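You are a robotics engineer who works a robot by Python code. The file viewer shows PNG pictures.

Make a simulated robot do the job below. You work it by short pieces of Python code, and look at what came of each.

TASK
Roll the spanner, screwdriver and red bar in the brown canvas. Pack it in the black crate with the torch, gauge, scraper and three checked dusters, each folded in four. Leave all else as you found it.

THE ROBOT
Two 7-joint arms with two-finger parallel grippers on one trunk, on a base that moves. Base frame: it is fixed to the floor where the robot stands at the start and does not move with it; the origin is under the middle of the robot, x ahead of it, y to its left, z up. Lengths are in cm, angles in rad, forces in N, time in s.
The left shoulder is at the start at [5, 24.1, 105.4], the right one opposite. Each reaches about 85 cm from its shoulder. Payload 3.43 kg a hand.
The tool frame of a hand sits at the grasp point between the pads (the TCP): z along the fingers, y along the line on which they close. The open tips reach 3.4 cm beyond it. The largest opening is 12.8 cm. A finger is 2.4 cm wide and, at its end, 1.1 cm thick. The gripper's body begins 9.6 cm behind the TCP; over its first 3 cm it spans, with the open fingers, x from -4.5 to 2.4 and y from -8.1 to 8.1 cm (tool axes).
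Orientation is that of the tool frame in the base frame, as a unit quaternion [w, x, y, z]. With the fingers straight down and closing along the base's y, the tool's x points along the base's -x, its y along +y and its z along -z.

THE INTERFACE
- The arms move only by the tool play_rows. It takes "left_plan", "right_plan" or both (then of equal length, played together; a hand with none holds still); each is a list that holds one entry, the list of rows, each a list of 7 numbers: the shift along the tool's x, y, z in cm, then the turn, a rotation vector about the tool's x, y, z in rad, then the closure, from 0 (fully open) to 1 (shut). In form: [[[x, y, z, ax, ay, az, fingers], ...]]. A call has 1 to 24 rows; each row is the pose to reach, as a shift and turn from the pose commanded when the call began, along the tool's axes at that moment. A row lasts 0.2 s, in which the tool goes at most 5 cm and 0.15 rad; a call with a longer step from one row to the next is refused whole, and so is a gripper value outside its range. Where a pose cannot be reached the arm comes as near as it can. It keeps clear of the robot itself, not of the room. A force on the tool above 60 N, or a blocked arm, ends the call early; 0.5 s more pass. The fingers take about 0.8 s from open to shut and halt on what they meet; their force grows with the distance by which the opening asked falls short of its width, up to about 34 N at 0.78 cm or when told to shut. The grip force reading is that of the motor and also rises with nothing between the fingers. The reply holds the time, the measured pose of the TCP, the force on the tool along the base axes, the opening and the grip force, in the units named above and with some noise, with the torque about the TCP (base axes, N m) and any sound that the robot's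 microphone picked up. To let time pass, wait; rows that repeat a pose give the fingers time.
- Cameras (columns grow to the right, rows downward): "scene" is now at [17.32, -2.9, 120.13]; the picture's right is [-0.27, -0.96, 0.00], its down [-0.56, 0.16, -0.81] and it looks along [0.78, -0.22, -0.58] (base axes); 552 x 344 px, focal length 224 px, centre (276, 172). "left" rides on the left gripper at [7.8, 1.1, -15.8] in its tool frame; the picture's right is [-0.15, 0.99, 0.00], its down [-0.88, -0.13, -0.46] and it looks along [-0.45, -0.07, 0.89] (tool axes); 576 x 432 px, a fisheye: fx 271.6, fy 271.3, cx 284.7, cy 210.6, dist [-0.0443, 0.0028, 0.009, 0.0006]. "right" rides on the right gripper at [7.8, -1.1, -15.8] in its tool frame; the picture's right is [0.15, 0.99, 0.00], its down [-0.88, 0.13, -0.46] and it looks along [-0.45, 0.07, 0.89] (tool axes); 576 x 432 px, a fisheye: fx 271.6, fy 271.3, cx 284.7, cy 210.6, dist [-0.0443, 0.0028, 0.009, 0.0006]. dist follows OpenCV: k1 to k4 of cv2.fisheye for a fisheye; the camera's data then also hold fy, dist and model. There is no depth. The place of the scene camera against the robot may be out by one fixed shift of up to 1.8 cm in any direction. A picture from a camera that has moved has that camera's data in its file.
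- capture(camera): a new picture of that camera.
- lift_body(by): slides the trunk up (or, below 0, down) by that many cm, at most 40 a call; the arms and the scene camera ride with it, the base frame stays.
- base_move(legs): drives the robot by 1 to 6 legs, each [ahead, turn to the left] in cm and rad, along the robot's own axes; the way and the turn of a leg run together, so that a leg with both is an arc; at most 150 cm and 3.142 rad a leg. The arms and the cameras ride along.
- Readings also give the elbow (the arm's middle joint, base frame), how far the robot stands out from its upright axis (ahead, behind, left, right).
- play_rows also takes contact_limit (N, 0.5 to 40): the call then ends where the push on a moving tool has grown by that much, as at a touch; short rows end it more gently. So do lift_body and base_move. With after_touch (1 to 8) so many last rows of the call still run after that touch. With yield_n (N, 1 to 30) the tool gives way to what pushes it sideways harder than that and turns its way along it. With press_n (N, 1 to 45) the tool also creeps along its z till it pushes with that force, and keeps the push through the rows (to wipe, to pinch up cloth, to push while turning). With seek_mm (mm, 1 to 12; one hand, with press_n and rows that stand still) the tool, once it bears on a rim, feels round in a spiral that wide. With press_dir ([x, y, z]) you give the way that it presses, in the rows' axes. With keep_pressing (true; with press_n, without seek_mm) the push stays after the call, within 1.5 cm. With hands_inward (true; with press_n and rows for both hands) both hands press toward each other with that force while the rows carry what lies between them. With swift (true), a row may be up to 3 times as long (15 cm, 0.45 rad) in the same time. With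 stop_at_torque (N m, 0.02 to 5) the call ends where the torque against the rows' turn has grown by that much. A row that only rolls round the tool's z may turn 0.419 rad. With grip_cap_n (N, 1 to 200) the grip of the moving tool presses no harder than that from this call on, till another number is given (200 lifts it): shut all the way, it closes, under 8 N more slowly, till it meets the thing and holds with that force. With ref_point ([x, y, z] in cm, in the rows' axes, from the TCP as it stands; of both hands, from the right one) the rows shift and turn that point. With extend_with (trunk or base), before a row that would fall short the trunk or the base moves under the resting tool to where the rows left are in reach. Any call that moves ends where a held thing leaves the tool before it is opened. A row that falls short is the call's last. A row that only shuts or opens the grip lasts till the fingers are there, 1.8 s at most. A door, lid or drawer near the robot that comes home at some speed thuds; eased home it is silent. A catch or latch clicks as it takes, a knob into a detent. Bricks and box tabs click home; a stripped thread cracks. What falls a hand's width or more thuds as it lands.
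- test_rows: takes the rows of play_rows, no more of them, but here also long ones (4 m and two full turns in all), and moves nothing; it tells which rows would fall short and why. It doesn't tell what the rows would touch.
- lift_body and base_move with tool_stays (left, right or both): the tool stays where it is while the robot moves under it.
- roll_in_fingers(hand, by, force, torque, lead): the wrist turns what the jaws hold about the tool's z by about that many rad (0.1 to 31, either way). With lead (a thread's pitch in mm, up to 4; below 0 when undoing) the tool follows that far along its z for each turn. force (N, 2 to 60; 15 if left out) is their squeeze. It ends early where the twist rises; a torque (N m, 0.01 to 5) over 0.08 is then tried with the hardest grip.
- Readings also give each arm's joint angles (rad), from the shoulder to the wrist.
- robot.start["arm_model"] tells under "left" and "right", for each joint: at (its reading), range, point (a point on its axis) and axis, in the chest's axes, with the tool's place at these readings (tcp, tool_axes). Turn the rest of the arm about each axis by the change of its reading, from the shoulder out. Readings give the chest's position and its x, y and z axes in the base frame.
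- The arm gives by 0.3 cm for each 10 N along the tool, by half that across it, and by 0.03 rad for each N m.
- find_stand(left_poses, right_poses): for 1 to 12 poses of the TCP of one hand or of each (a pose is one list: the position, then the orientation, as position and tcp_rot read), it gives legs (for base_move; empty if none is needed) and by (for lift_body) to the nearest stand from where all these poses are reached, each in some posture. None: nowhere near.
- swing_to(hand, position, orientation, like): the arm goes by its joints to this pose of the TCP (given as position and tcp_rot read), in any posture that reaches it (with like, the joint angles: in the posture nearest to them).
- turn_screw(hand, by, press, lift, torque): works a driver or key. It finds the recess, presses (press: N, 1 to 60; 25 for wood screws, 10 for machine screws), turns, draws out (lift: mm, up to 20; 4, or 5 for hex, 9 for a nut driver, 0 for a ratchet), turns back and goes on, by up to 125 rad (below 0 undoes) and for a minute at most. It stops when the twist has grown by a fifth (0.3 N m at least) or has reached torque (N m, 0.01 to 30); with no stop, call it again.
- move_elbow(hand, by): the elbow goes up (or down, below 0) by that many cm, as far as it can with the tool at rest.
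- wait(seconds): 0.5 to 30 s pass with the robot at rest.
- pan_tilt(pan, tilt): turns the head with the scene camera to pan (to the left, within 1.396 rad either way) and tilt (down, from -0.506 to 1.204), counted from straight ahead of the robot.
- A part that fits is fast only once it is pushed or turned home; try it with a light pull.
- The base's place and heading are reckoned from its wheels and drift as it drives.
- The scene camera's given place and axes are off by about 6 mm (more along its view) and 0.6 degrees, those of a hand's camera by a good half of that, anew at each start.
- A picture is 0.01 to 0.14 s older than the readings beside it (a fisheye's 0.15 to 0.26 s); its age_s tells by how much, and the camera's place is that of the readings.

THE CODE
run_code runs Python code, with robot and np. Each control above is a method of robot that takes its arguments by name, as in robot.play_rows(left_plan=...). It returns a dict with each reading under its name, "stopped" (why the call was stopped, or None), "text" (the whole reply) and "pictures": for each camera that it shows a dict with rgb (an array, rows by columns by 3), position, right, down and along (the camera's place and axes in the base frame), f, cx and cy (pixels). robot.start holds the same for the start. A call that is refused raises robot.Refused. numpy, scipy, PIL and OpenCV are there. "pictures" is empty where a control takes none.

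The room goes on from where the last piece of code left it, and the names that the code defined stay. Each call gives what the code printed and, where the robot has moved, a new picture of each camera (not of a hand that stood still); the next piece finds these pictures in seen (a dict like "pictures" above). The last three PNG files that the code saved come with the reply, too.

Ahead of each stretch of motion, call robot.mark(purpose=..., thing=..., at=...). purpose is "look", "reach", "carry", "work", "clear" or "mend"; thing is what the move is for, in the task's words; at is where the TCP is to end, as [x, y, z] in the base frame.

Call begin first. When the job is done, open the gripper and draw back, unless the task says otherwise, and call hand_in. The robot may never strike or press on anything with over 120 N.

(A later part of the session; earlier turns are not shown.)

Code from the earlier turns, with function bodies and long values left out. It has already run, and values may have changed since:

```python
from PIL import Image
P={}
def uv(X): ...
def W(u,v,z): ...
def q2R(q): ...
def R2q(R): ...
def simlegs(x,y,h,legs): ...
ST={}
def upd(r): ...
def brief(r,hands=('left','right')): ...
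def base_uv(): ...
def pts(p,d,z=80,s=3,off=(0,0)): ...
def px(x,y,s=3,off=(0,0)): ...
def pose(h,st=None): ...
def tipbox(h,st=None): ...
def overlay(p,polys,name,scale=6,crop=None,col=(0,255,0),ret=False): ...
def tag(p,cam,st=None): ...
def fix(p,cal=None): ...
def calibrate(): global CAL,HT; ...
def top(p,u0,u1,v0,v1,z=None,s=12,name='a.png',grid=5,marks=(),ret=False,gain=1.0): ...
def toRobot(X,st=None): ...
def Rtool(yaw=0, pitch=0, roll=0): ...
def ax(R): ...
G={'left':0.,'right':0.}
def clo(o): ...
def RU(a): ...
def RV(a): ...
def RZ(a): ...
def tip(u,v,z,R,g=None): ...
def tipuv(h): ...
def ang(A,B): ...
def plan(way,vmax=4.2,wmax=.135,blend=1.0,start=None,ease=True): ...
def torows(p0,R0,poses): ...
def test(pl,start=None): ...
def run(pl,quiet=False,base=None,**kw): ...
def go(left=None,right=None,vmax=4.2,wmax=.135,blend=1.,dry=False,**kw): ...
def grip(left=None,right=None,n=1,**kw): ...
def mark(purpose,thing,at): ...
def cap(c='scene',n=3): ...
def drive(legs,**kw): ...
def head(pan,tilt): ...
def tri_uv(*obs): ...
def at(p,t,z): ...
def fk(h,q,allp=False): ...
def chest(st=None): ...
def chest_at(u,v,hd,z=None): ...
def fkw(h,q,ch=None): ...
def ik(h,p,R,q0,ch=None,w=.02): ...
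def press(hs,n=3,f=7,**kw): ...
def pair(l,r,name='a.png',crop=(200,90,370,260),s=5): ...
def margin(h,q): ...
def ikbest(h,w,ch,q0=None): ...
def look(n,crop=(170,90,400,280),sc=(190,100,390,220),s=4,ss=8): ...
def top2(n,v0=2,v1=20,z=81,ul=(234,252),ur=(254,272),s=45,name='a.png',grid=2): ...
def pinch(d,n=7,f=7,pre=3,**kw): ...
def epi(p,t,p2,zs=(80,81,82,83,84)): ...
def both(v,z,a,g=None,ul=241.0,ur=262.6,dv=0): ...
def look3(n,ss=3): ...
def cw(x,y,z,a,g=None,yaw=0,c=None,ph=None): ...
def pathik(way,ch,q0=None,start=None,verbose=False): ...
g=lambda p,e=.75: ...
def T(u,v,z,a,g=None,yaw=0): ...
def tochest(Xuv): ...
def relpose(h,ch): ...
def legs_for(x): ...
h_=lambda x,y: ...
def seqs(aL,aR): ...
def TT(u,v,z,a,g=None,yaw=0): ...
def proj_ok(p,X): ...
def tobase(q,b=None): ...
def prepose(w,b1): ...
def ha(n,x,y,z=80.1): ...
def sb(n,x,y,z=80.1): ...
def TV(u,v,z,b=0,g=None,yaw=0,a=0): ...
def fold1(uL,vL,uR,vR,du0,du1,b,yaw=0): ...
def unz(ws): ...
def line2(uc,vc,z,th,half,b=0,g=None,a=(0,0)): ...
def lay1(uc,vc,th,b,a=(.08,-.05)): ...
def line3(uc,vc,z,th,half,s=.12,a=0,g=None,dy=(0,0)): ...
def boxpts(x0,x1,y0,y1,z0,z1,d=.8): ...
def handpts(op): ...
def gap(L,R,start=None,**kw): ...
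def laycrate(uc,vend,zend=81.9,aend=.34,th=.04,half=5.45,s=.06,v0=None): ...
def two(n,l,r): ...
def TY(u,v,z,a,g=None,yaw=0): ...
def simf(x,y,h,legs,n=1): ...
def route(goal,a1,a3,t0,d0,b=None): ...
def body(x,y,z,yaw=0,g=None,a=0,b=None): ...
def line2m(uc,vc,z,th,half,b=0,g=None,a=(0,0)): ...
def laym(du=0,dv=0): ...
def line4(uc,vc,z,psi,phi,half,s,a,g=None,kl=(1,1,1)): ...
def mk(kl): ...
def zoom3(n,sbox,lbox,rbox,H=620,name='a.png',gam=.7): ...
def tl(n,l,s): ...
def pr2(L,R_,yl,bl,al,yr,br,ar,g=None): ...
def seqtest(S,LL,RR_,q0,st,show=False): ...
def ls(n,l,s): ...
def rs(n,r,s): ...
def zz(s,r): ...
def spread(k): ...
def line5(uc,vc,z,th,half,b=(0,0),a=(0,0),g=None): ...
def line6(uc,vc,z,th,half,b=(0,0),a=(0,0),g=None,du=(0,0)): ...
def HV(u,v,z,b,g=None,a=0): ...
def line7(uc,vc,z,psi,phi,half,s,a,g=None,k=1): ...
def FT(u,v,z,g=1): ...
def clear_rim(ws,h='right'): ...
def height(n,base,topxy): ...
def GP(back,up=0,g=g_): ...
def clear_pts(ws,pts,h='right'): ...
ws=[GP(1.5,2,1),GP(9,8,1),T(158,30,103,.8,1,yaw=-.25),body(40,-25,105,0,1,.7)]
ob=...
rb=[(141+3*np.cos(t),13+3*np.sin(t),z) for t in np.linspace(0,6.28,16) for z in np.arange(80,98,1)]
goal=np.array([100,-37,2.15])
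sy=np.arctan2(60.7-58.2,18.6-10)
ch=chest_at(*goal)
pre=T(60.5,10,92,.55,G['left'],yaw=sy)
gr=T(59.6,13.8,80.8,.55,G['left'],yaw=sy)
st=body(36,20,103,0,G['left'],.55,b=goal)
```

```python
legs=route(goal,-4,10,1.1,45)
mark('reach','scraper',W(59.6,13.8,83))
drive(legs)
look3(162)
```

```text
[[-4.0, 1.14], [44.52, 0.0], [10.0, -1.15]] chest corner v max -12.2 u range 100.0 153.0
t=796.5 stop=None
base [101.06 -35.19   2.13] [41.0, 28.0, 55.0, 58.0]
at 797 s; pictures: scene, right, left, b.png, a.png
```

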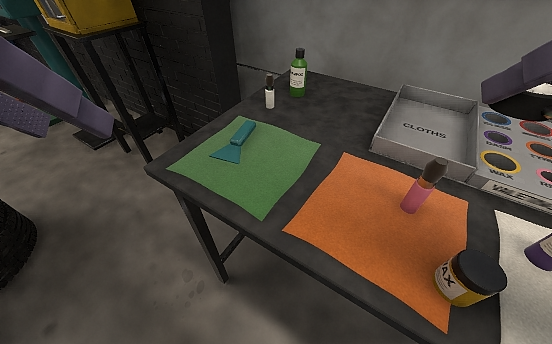

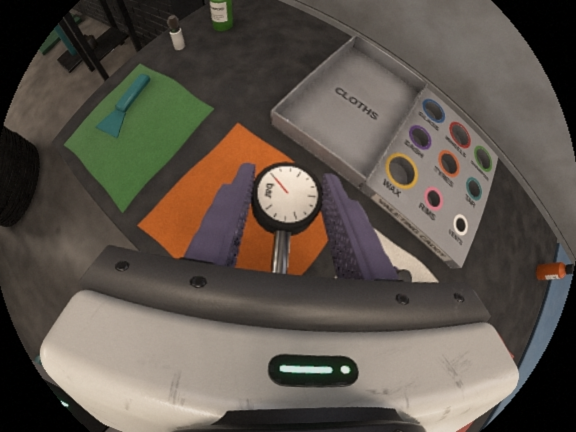

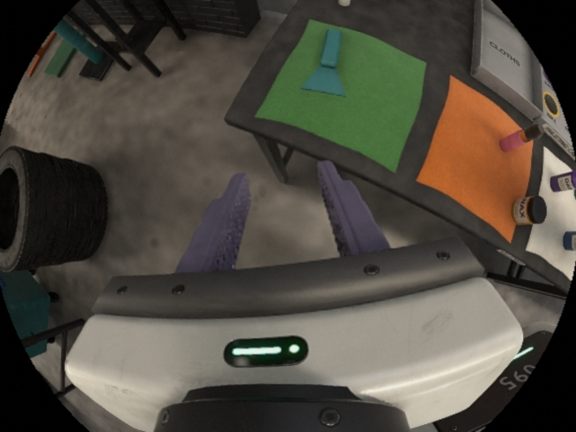

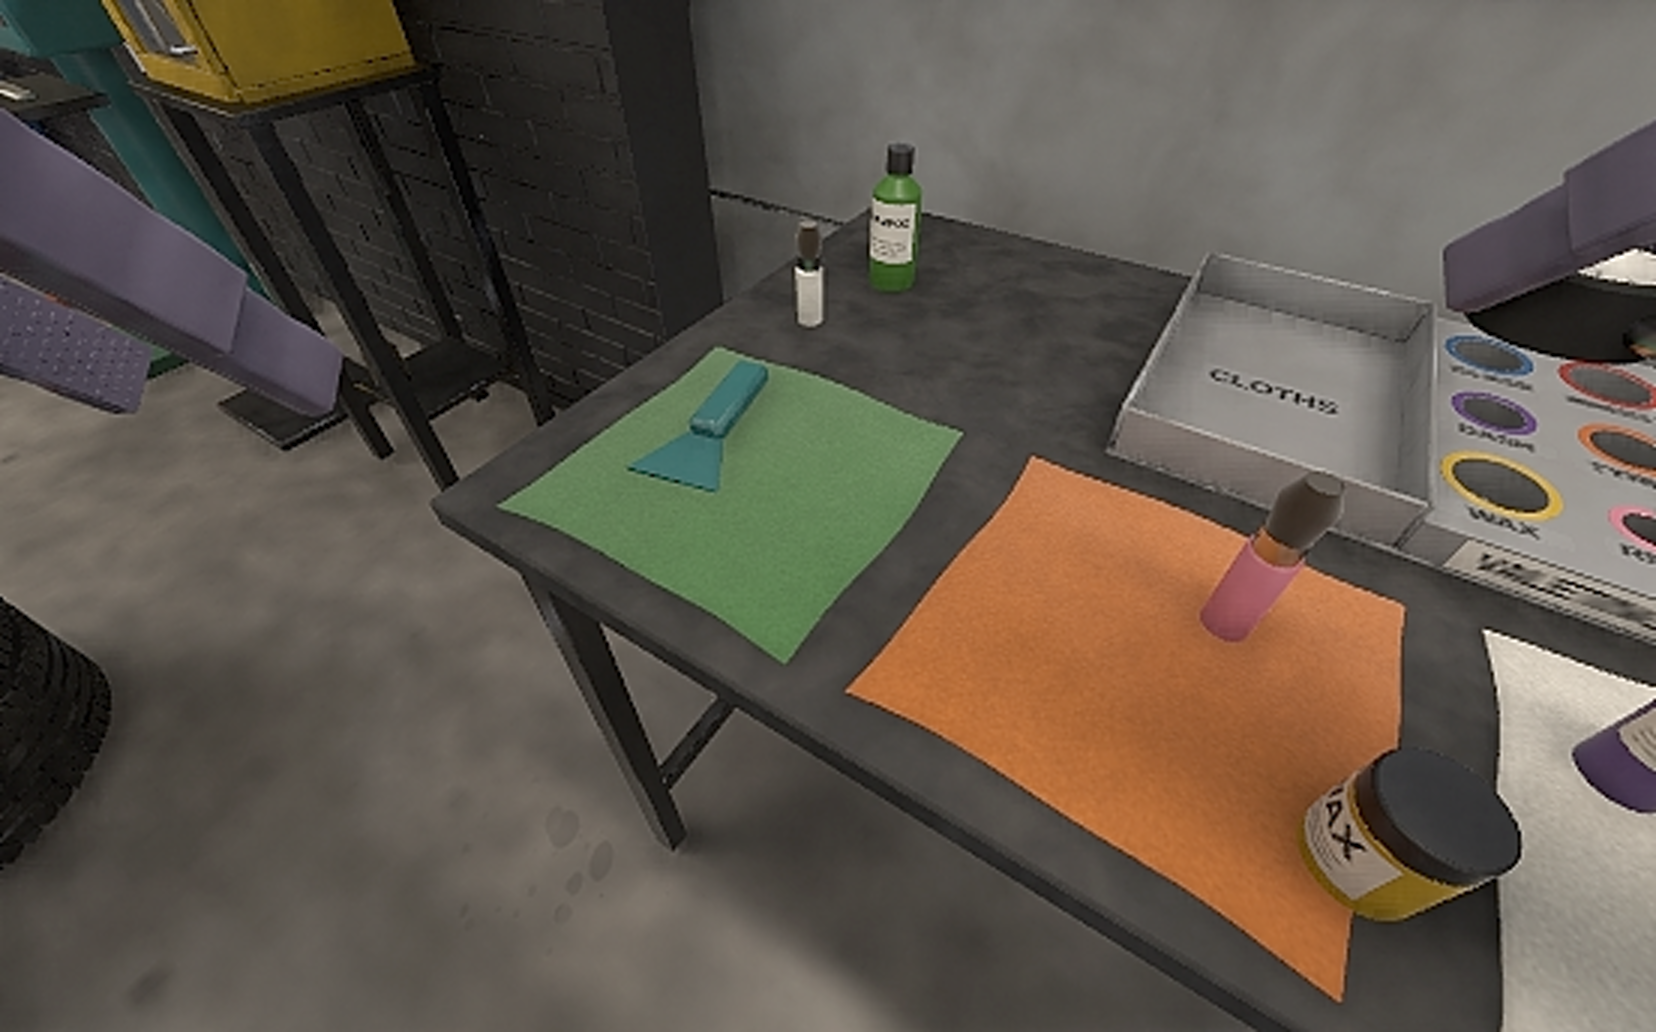

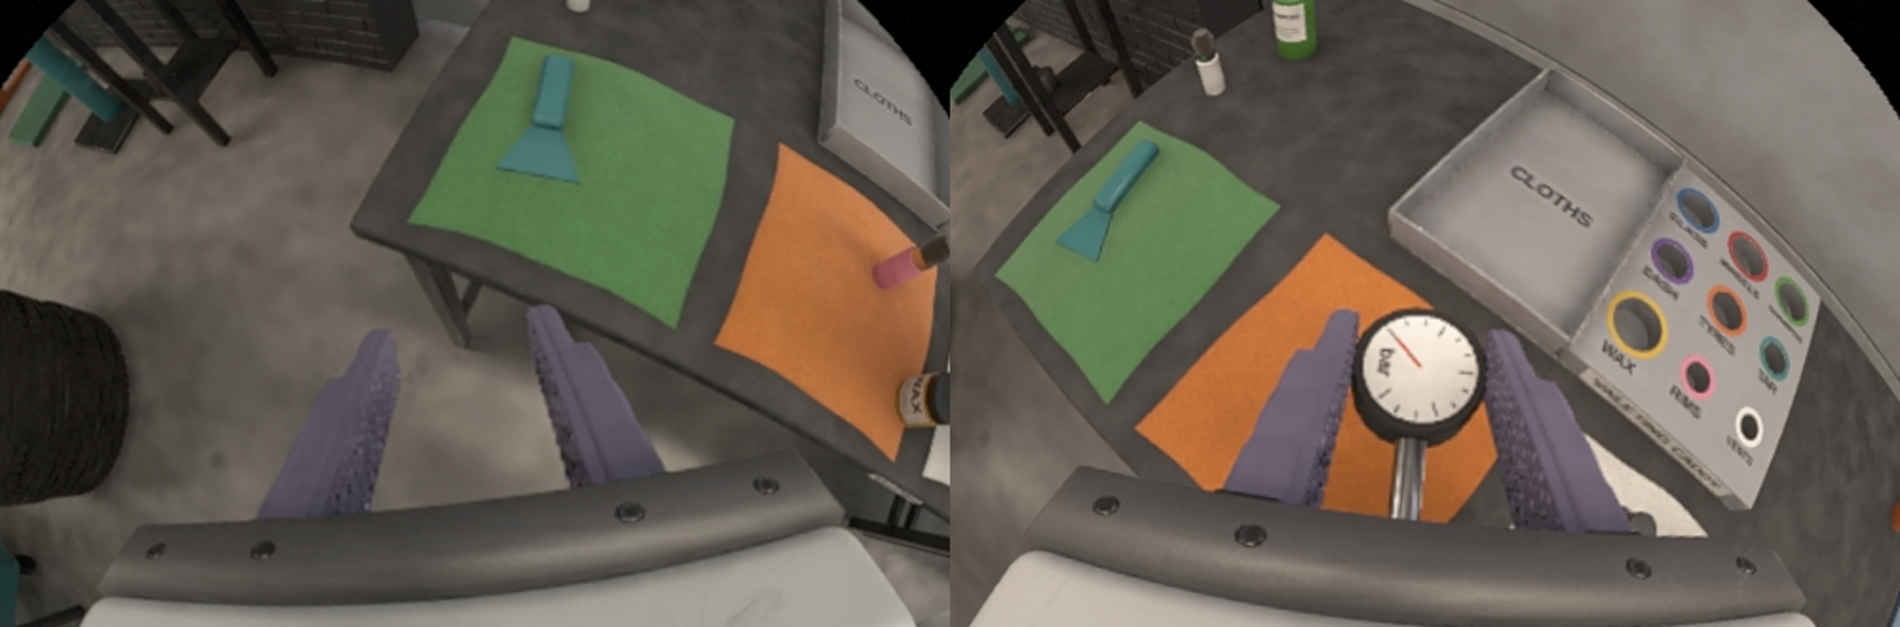

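```python
n=162
print('blade L',two(n,(497,168),(1056,242)),ls(n,(497,168),(628,467)))
print('blade R',two(n,(580,183),(1098,260)),ls(n,(580,183),(717,490)))
print('handle far',two(n,(560,57),(1149,143)),ls(n,(560,57),(751,364)))
print('handle near',two(n,(547,120),(1104,200)),ls(n,(547,120),(708,422)))
print('cloth',two(n,(409,221),(995,275)),two(n,(675,328),(1108,404)),two(n,(734,120),(1280,206)))
print('brush',rs(n,(1215,88),(810,320)),rs(n,(1203,32),(808,226)))
ims=[top(P[k+str(n)],48,74,-2,26,z=81.5,s=22,ret=True,grid=2,gain=1.3) for k in 'lsr']
Image.fromarray(np.hstack(ims)).save('a.png')
```

```text
blade L (array([57.72,  4.67, 80.37]), array([0.04, 0.04])) (array([57.71,  4.77, 80.38]), array([0.06, 0.06]))
blade R (array([65.33,  6.5 , 80.43]), array([0.1, 0.1])) (array([65.4 ,  6.42, 80.51]), array([0.05, 0.05]))
handle far (array([58.39, 20.24, 81.58]), array([0.03, 0.03])) (array([58.41, 20.11, 81.77]), array([0., 0.]))
handle near (array([60.01, 11.71, 81.19]), array([0.14, 0.14])) (array([60.13, 11.73, 81.21]), array([0.16, 0.16]))
cloth (array([52.54, -3.55, 80.43]), array([0.04, 0.04])) (array([78.26, -2.99, 80.28]), array([0.01, 0.01])) (array([77.97, 22.98, 80.4 ]), array([0.04, 0.04]))
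brush (array([57.06, 31.67, 80.33]), array([0.05, 0.05])) (array([56.61, 32.37, 89.51]), array([0.04, 0.04]))
at 797 s; pictures: a.png
```

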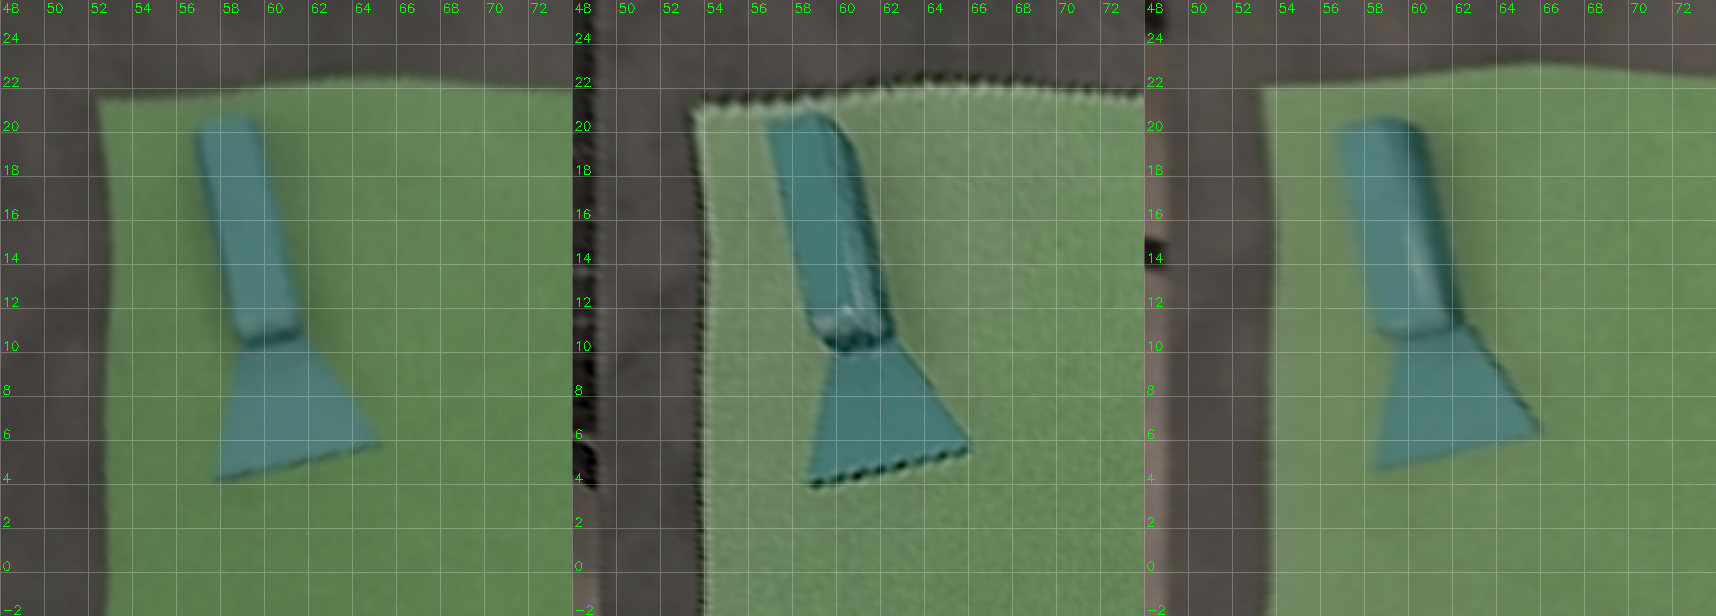

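```python
sy=.22;asx=.6;Sc=np.array([59.3,15.3]);hs_=np.array([-np.sin(sy),np.cos(sy)])
def SP(back,up=0,g=None):
    c=Sc-back*np.sin(asx)*hs_
    return T(c[0],c[1],81.3+back*np.cos(asx)+up,asx,g,yaw=sy)
print(tipuv('left'))
ws=[SP(11,2),SP(3.5,.5)]
print(go(left=ws+[SP(0)],dry=True)['text'])
mark('reach','scraper',SP(0)[0])
go(left=ws)
look3(163)
```

```text
[ 64.92 -15.12 102.88]
11 rows; every row is in reach
every row is in reach
t=799.0 stop=None
  left joints allow a turn about the tool's z of: [3.84, -2.094]
 left tip=[59.79 13.37 84.68] err=[ 0.05  0.01 -0.  ]/0.005 F=[ 0.79 -1.31  1.8 ] open=5.44 grip=0.1 q=[ 1.91  0.53 -1.98  1.62 -1.75  0.9   0.88]
at 799 s; pictures: scene, left, b.png, a.png
```

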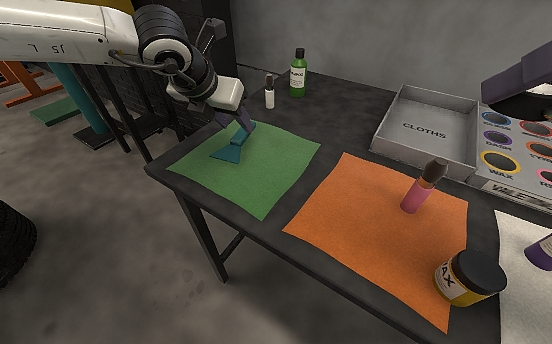

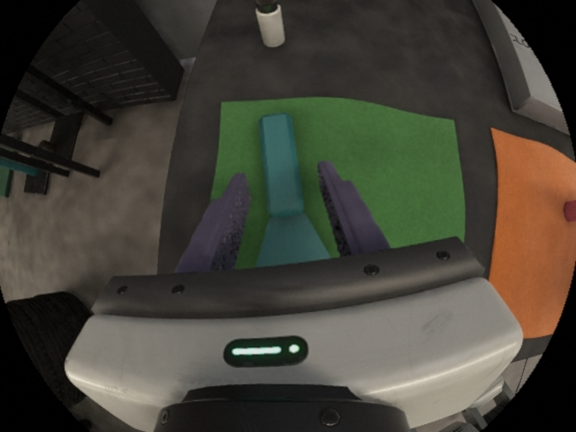

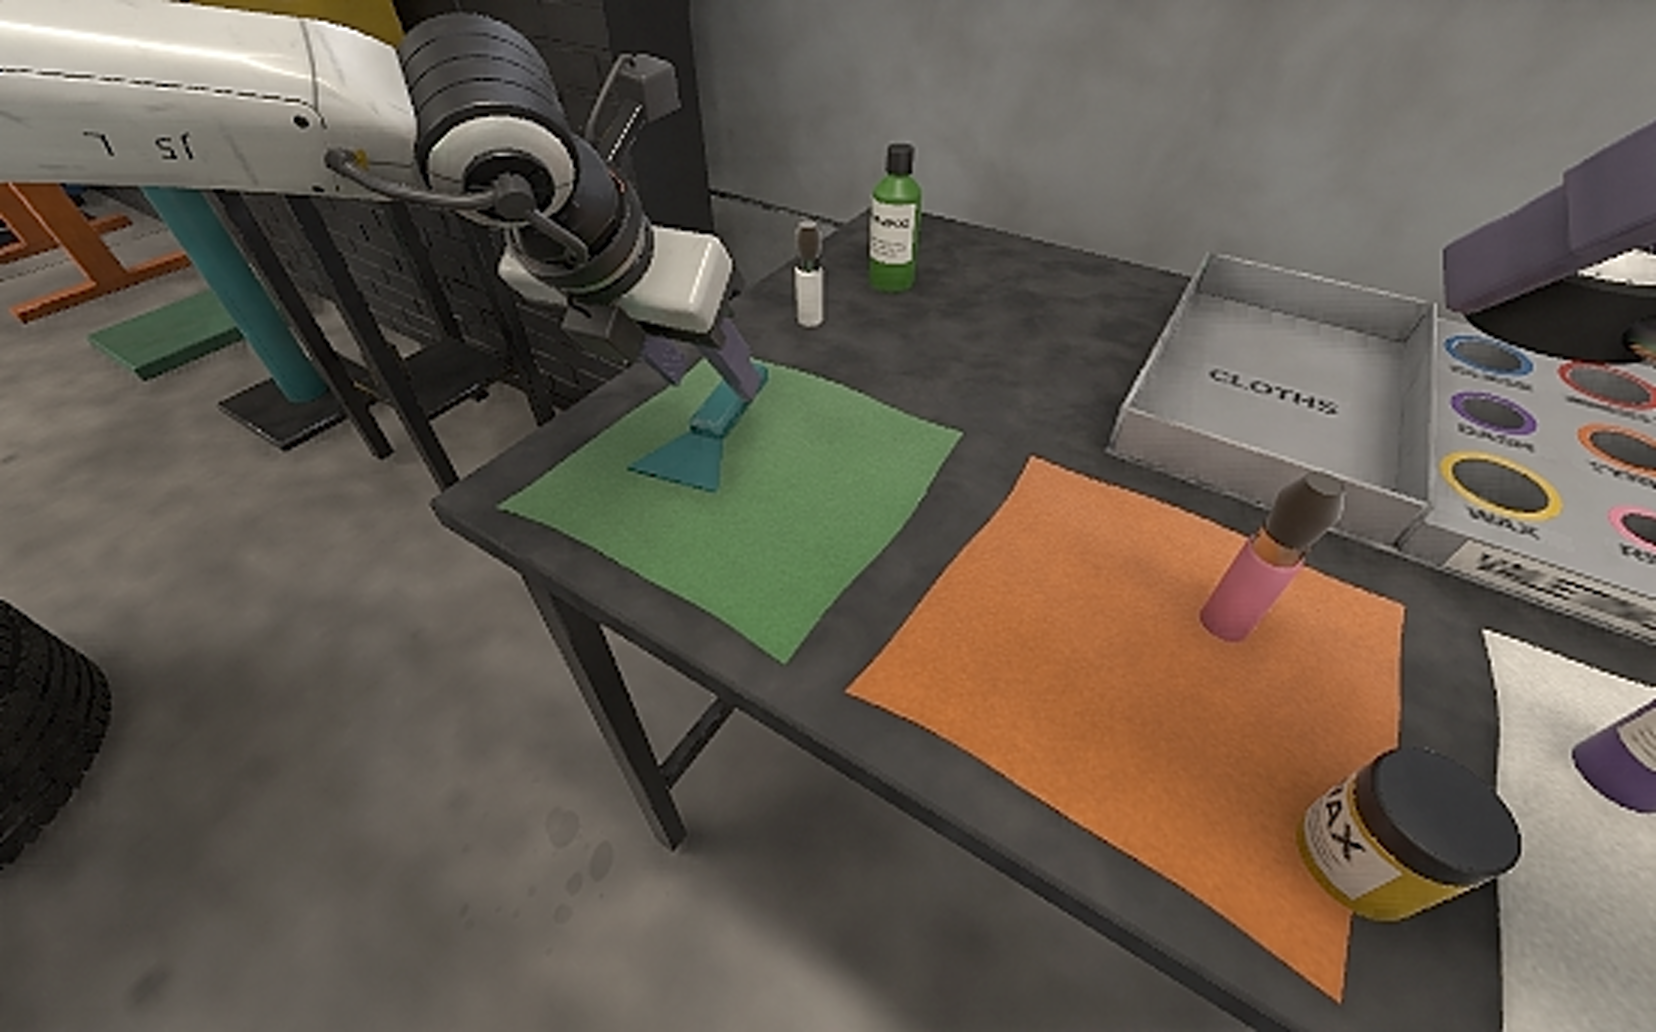

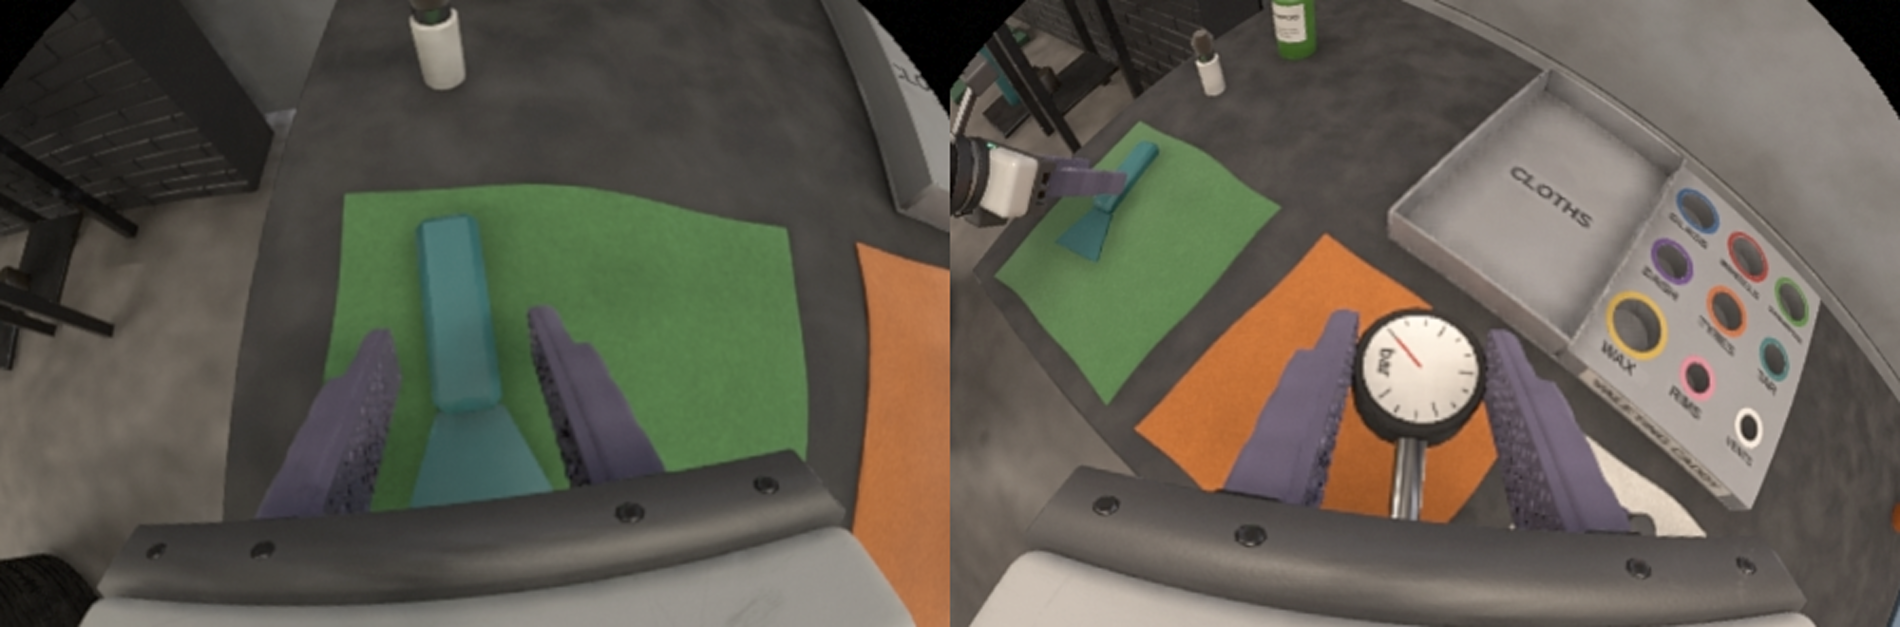

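```python
n=163
for q in((418,228),(478,222),(434,402),(500,398)): print(ha(n,*q,81.1))
print('cloth corners',two(n,(345,194),(1140,122)),two(n,(787,229),(1280,206)),ls(n,(345,194),(716,347)))
print('far top',two(n,(446,221),(1149,143)))
top(P['l163'],52,68,6,24,z=81.1,s=45,grid=1,marks=[Sc],gain=1.4)
```

```text
[56.64 20.21 81.1 ]
[59.69 20.69 81.1 ]
[58.44 11.35 81.1 ]
[61.51 11.8  81.1 ]
cloth corners (array([51.84, 22.73, 79.88]), array([0.23, 0.23])) (array([77.8 , 23.22, 80.25]), array([0.13, 0.13])) (array([51.72, 23.  , 79.84]), array([0.01, 0.01]))
far top (array([58.12, 20.41, 81.38]), array([0.11, 0.11]))
at 799 s; pictures: a.png
```

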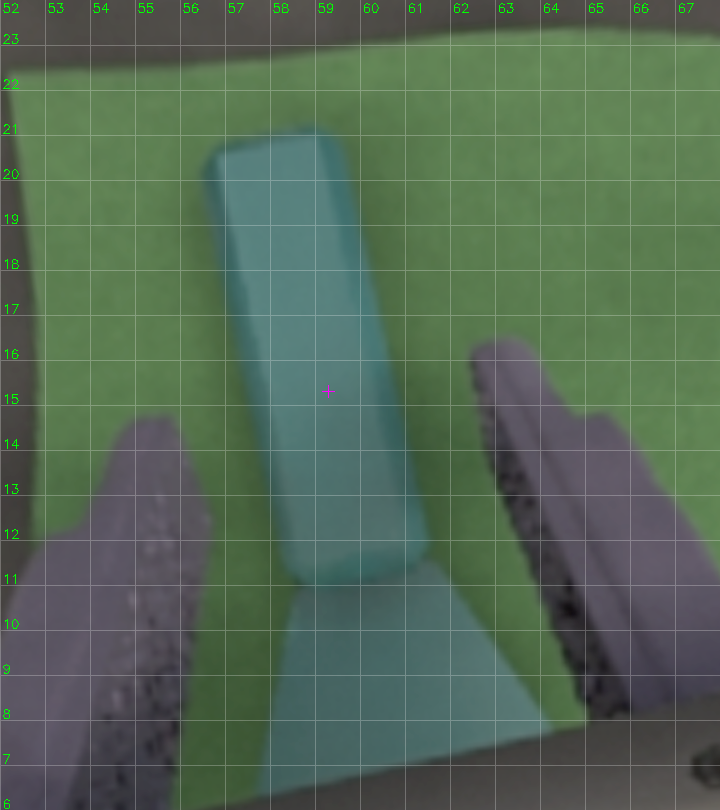

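```python
Sc=np.array([59.12,15.7]);sy=.205;hs_=np.array([-np.sin(sy),np.cos(sy)])
mark('reach','scraper',SP(0,-.15)[0])
go(left=[SP(0,-.15)],vmax=1.3)
grip(left=1,grip_cap_n=22)
look3(164);zoom3(164,(200,80,300,180),(150,60,420,300),(80,50,200,170),H=560)
```

```text
t=800.5 stop=None
  left joints allow a turn about the tool's z of: [3.84, -2.269]
 left tip=[59.08 15.72 81.13] err=[-0.03  0.01 -0.03]/0.005 F=[-0.16 -1.02  1.5 ] open=5.44 grip=0.1 q=[ 1.81  0.47 -1.98  1.51 -1.78  0.83  0.84]
t=801.9 stop=None
  left_mean force: [-0.34, -0.6, 1.64]
  right_mean force: [-1.83, -0.43, 0.3]
  left joints allow a turn about the tool's z of: [3.84, -2.269]
 left tip=[59.07 15.74 81.18] err=[-0.04  0.01  0.04]/0.009 F=[ 0.46 -0.68  1.7 ] open=3.12 grip=19.8 q=[ 1.81  0.48 -1.98  1.51 -1.78  0.83  0.84]
at 802 s; pictures: scene, left, b.png, a.png
```

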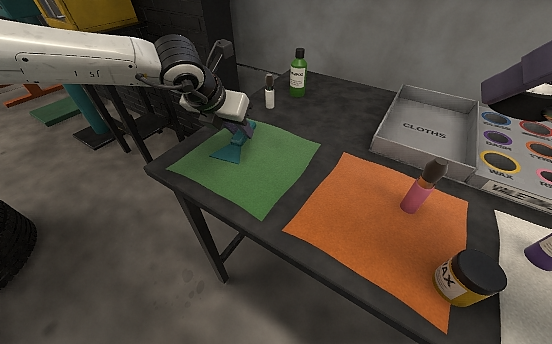

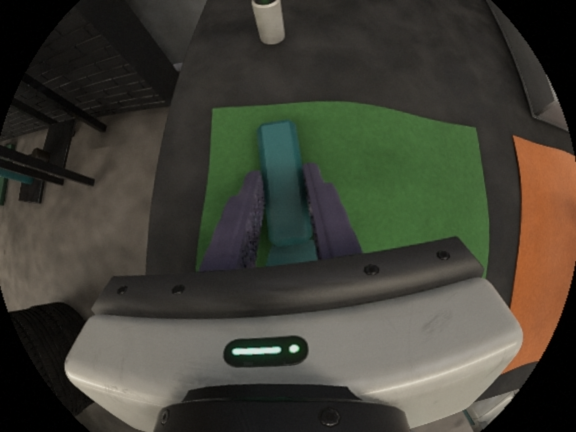

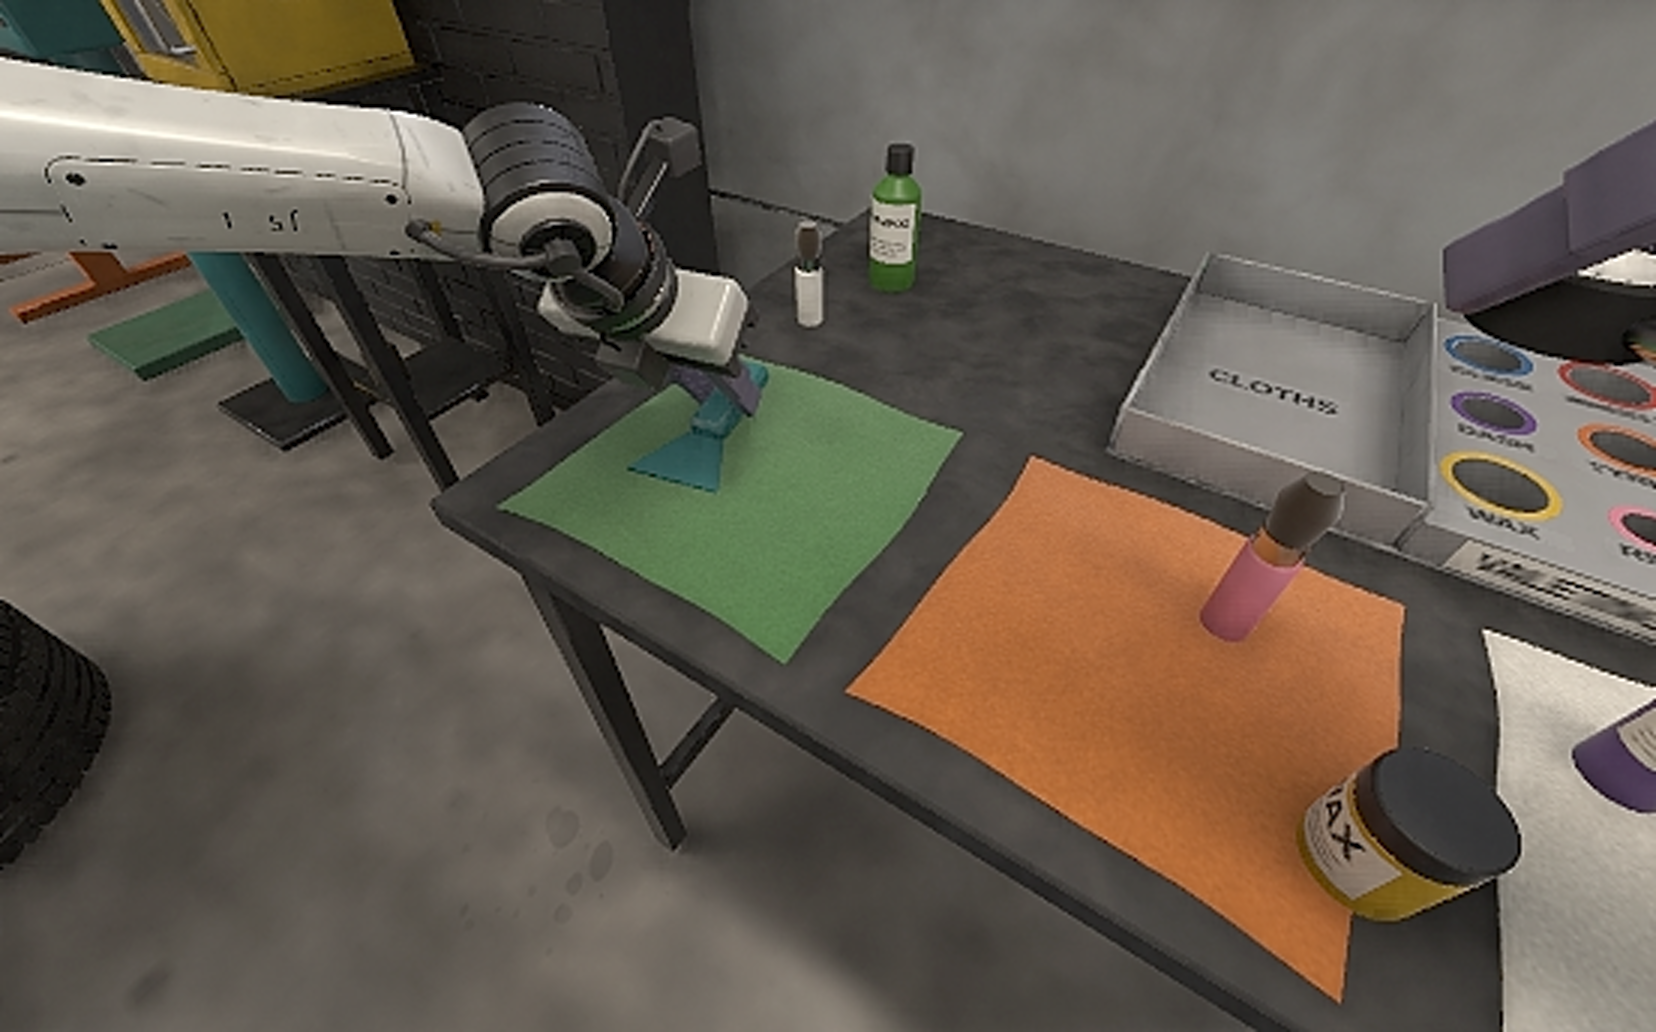

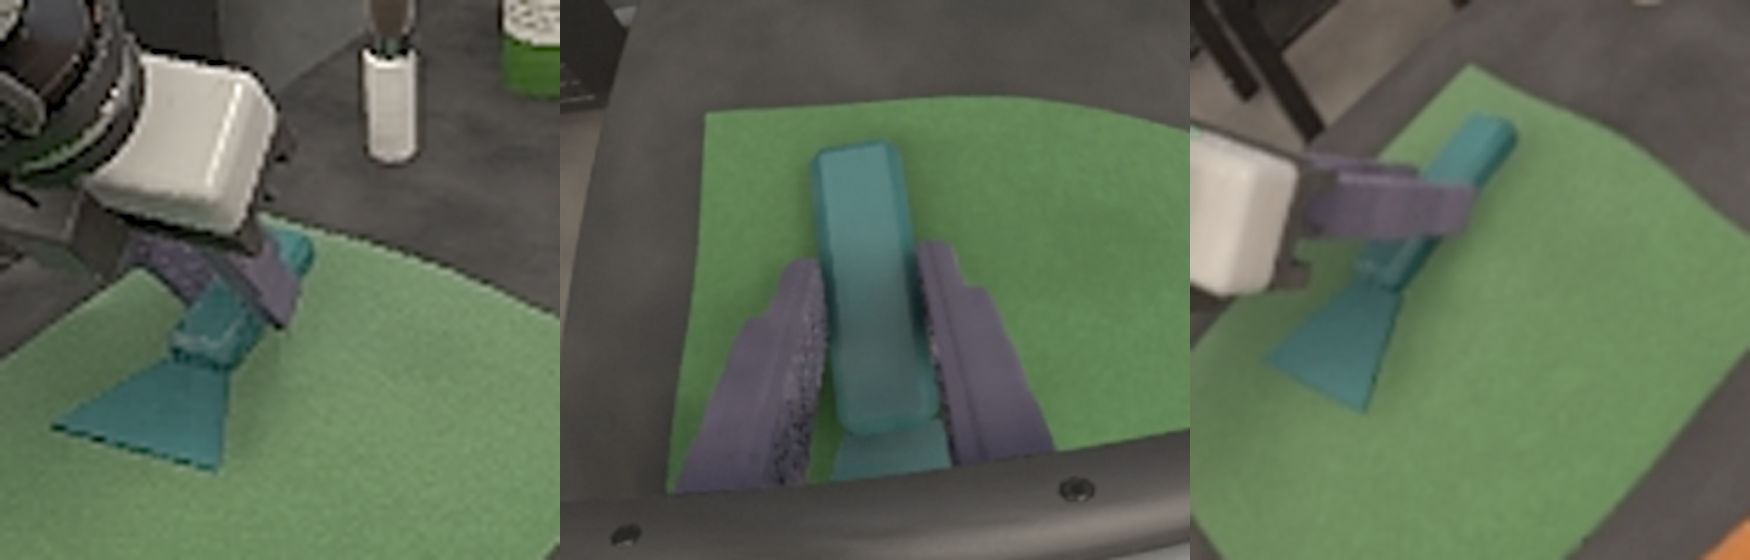

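```python
cw=body(40,20,104,0,1,.6)
mark('carry','scraper',cw[0])
go(left=[SP(0,1.5,1),SP(2,3,1)],vmax=1.8)
look3(165);zoom3(165,(160,80,330,220),(150,60,500,300),(50,40,230,220),H=500)
```

```text
t=803.3 stop=None
  left joints allow a turn about the tool's z of: [3.665, -2.269]
 left tip=[59.36 14.56 85.97] err=[ 0.01 -0.02  0.03]/0.006 F=[ 0.86 -0.33  0.4 ] open=3.12 grip=19.6 q=[ 1.92  0.5  -1.96  1.56 -1.69  0.91  0.8 ]
at 803 s; pictures: scene, left, b.png, a.png
```

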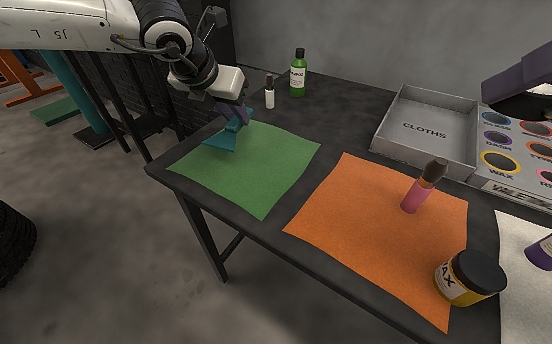

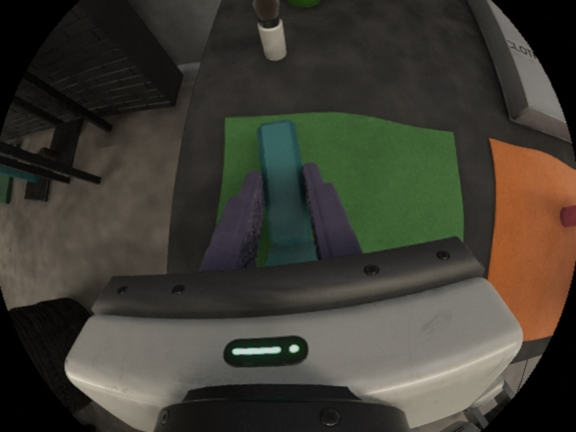

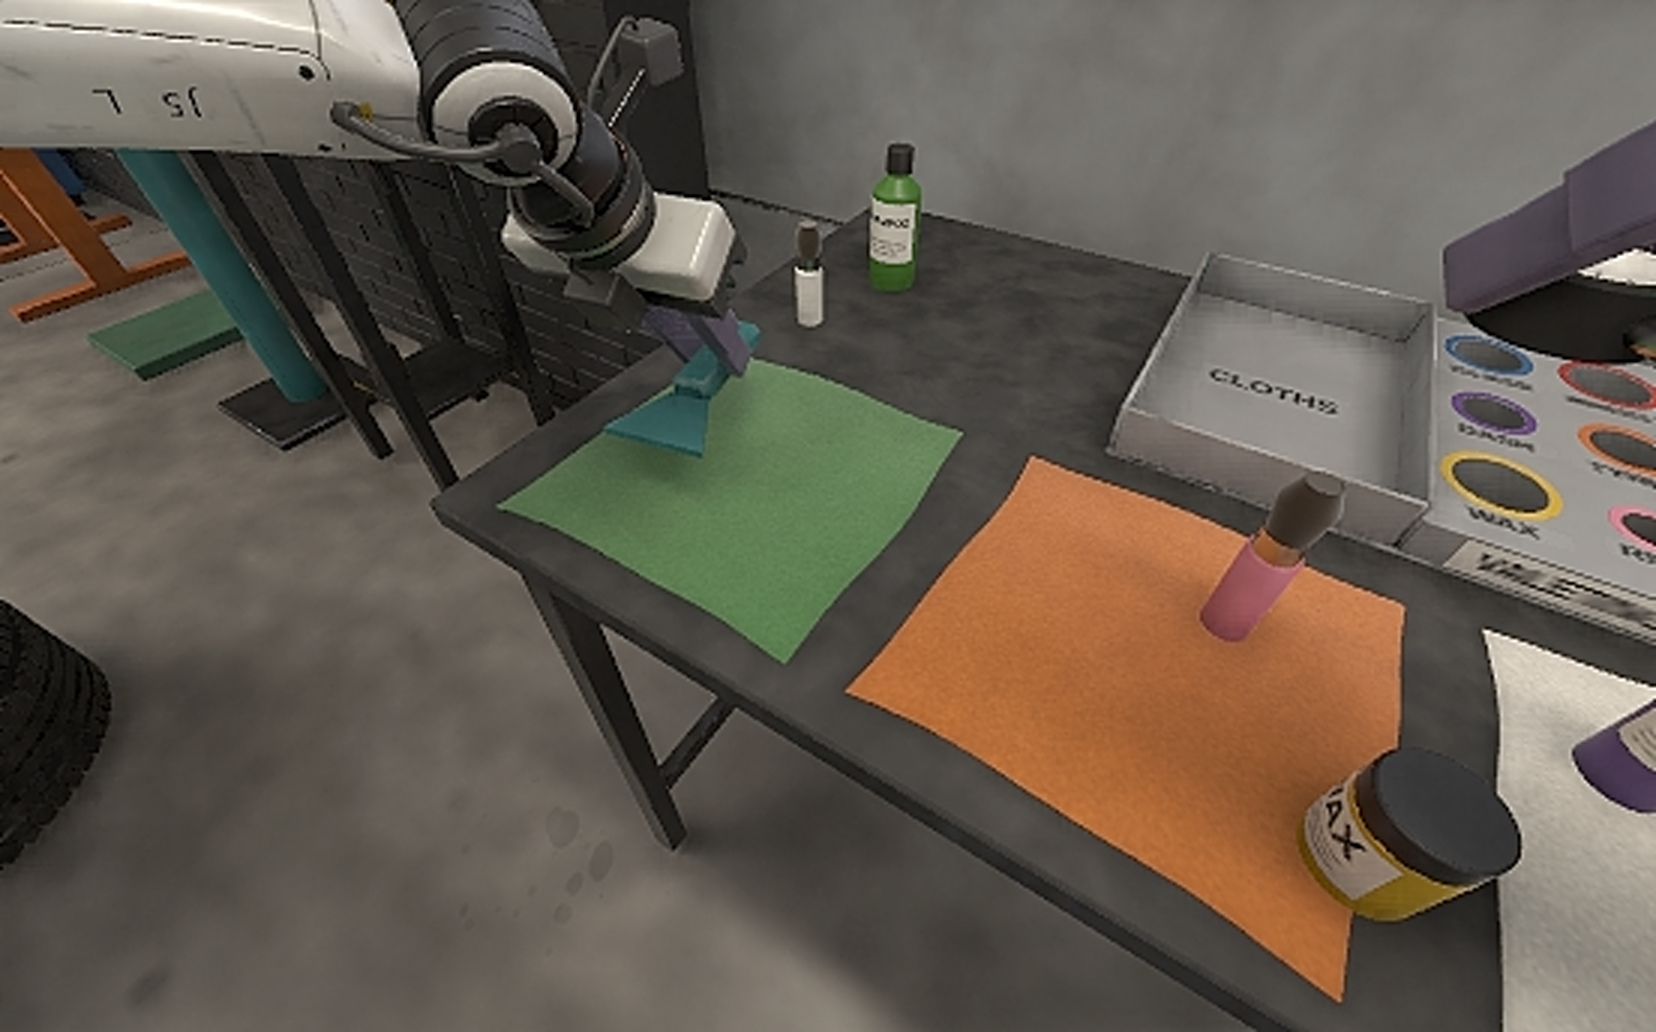

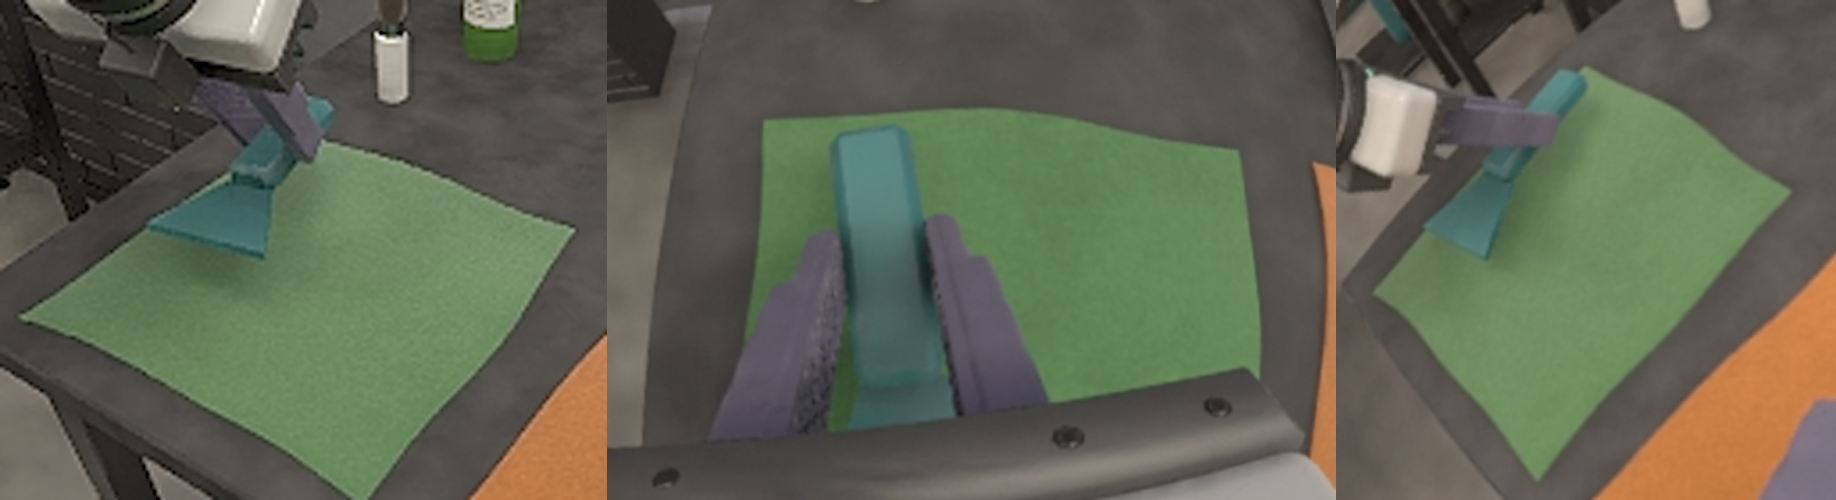

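```python
ws=[cw]
print(go(left=ws,dry=True)['text'])
go(left=ws)
goal=np.array([271,-37,1.57])
for a1,a3 in((-10,14),(-14,18),(0,14)):
    legs=route(goal,a1,a3,-2.15,150)
print([k for k in P if k[0]=='s'][-16:])
```

```text
10 rows; every row is in reach
every row is in reach
t=805.8 stop=None
  left joints allow a turn about the tool's z of: [4.363, -1.745]
 left tip=[ 63.04 -11.72 103.87] err=[ 0.02 -0.08 -0.14]/0.004 F=[ 0.69  0.14 -1.  ] open=3.12 grip=19.9 q=[ 2.54  0.96 -1.74  2.28 -1.32  1.53  1.29]
[[-10.0, -2.15], [165.06, 0.0], [14.0, 1.59]] chest corner v max -18.7 u range 97.0 271.0
[[-14.0, -2.14], [164.11, 0.0], [18.0, 1.59]] chest corner v max -19.9 u range 95.0 271.0
[[0.0, -2.19], [161.16, 0.0], [14.0, 1.63]] chest corner v max -13.8 u range 101.0 271.0
['s150', 's151', 's152', 's153', 's154', 's155', 's156', 's157', 's158', 's159', 's160', 's161', 's162', 's163', 's164', 's165']
at 806 s; pictures: scene, left
```

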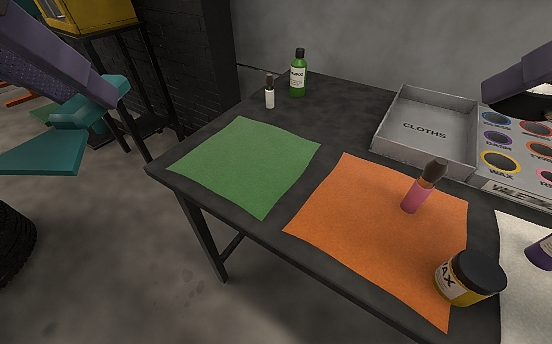

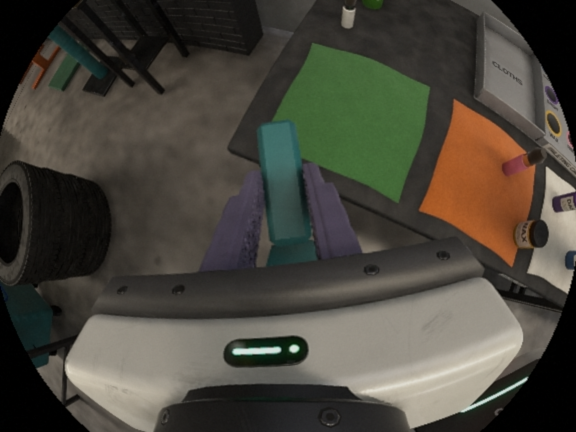

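```python
legs=route(goal,-12,16,-2.15,160)
mark('carry','scraper and gauge',W(270,46,95))
r=drive([legs[0],[95,0]])
if not r['stopped']:
    legs=route(goal,25,16,0,45)
    r=drive(legs)
look3(166)
```

```text
[[-12.0, -2.14], [164.59, 0.0], [16.0, 1.59]] chest corner v max -19.6 u range 96.0 271.0
t=815.7 stop=None
  cut short: leg 1
base [190.99 -39.26   0.06] [41.0, 28.0, 54.0, 58.0]
[[25.0, -0.2], [44.83, 0.0], [16.0, 1.71]] chest corner v max -19.6 u range 193.0 271.0
t=824.0 stop=None
base [270.48 -37.12   1.54] [41.0, 28.0, 54.0, 58.0]
at 824 s; pictures: scene, right, left, b.png, a.png
```

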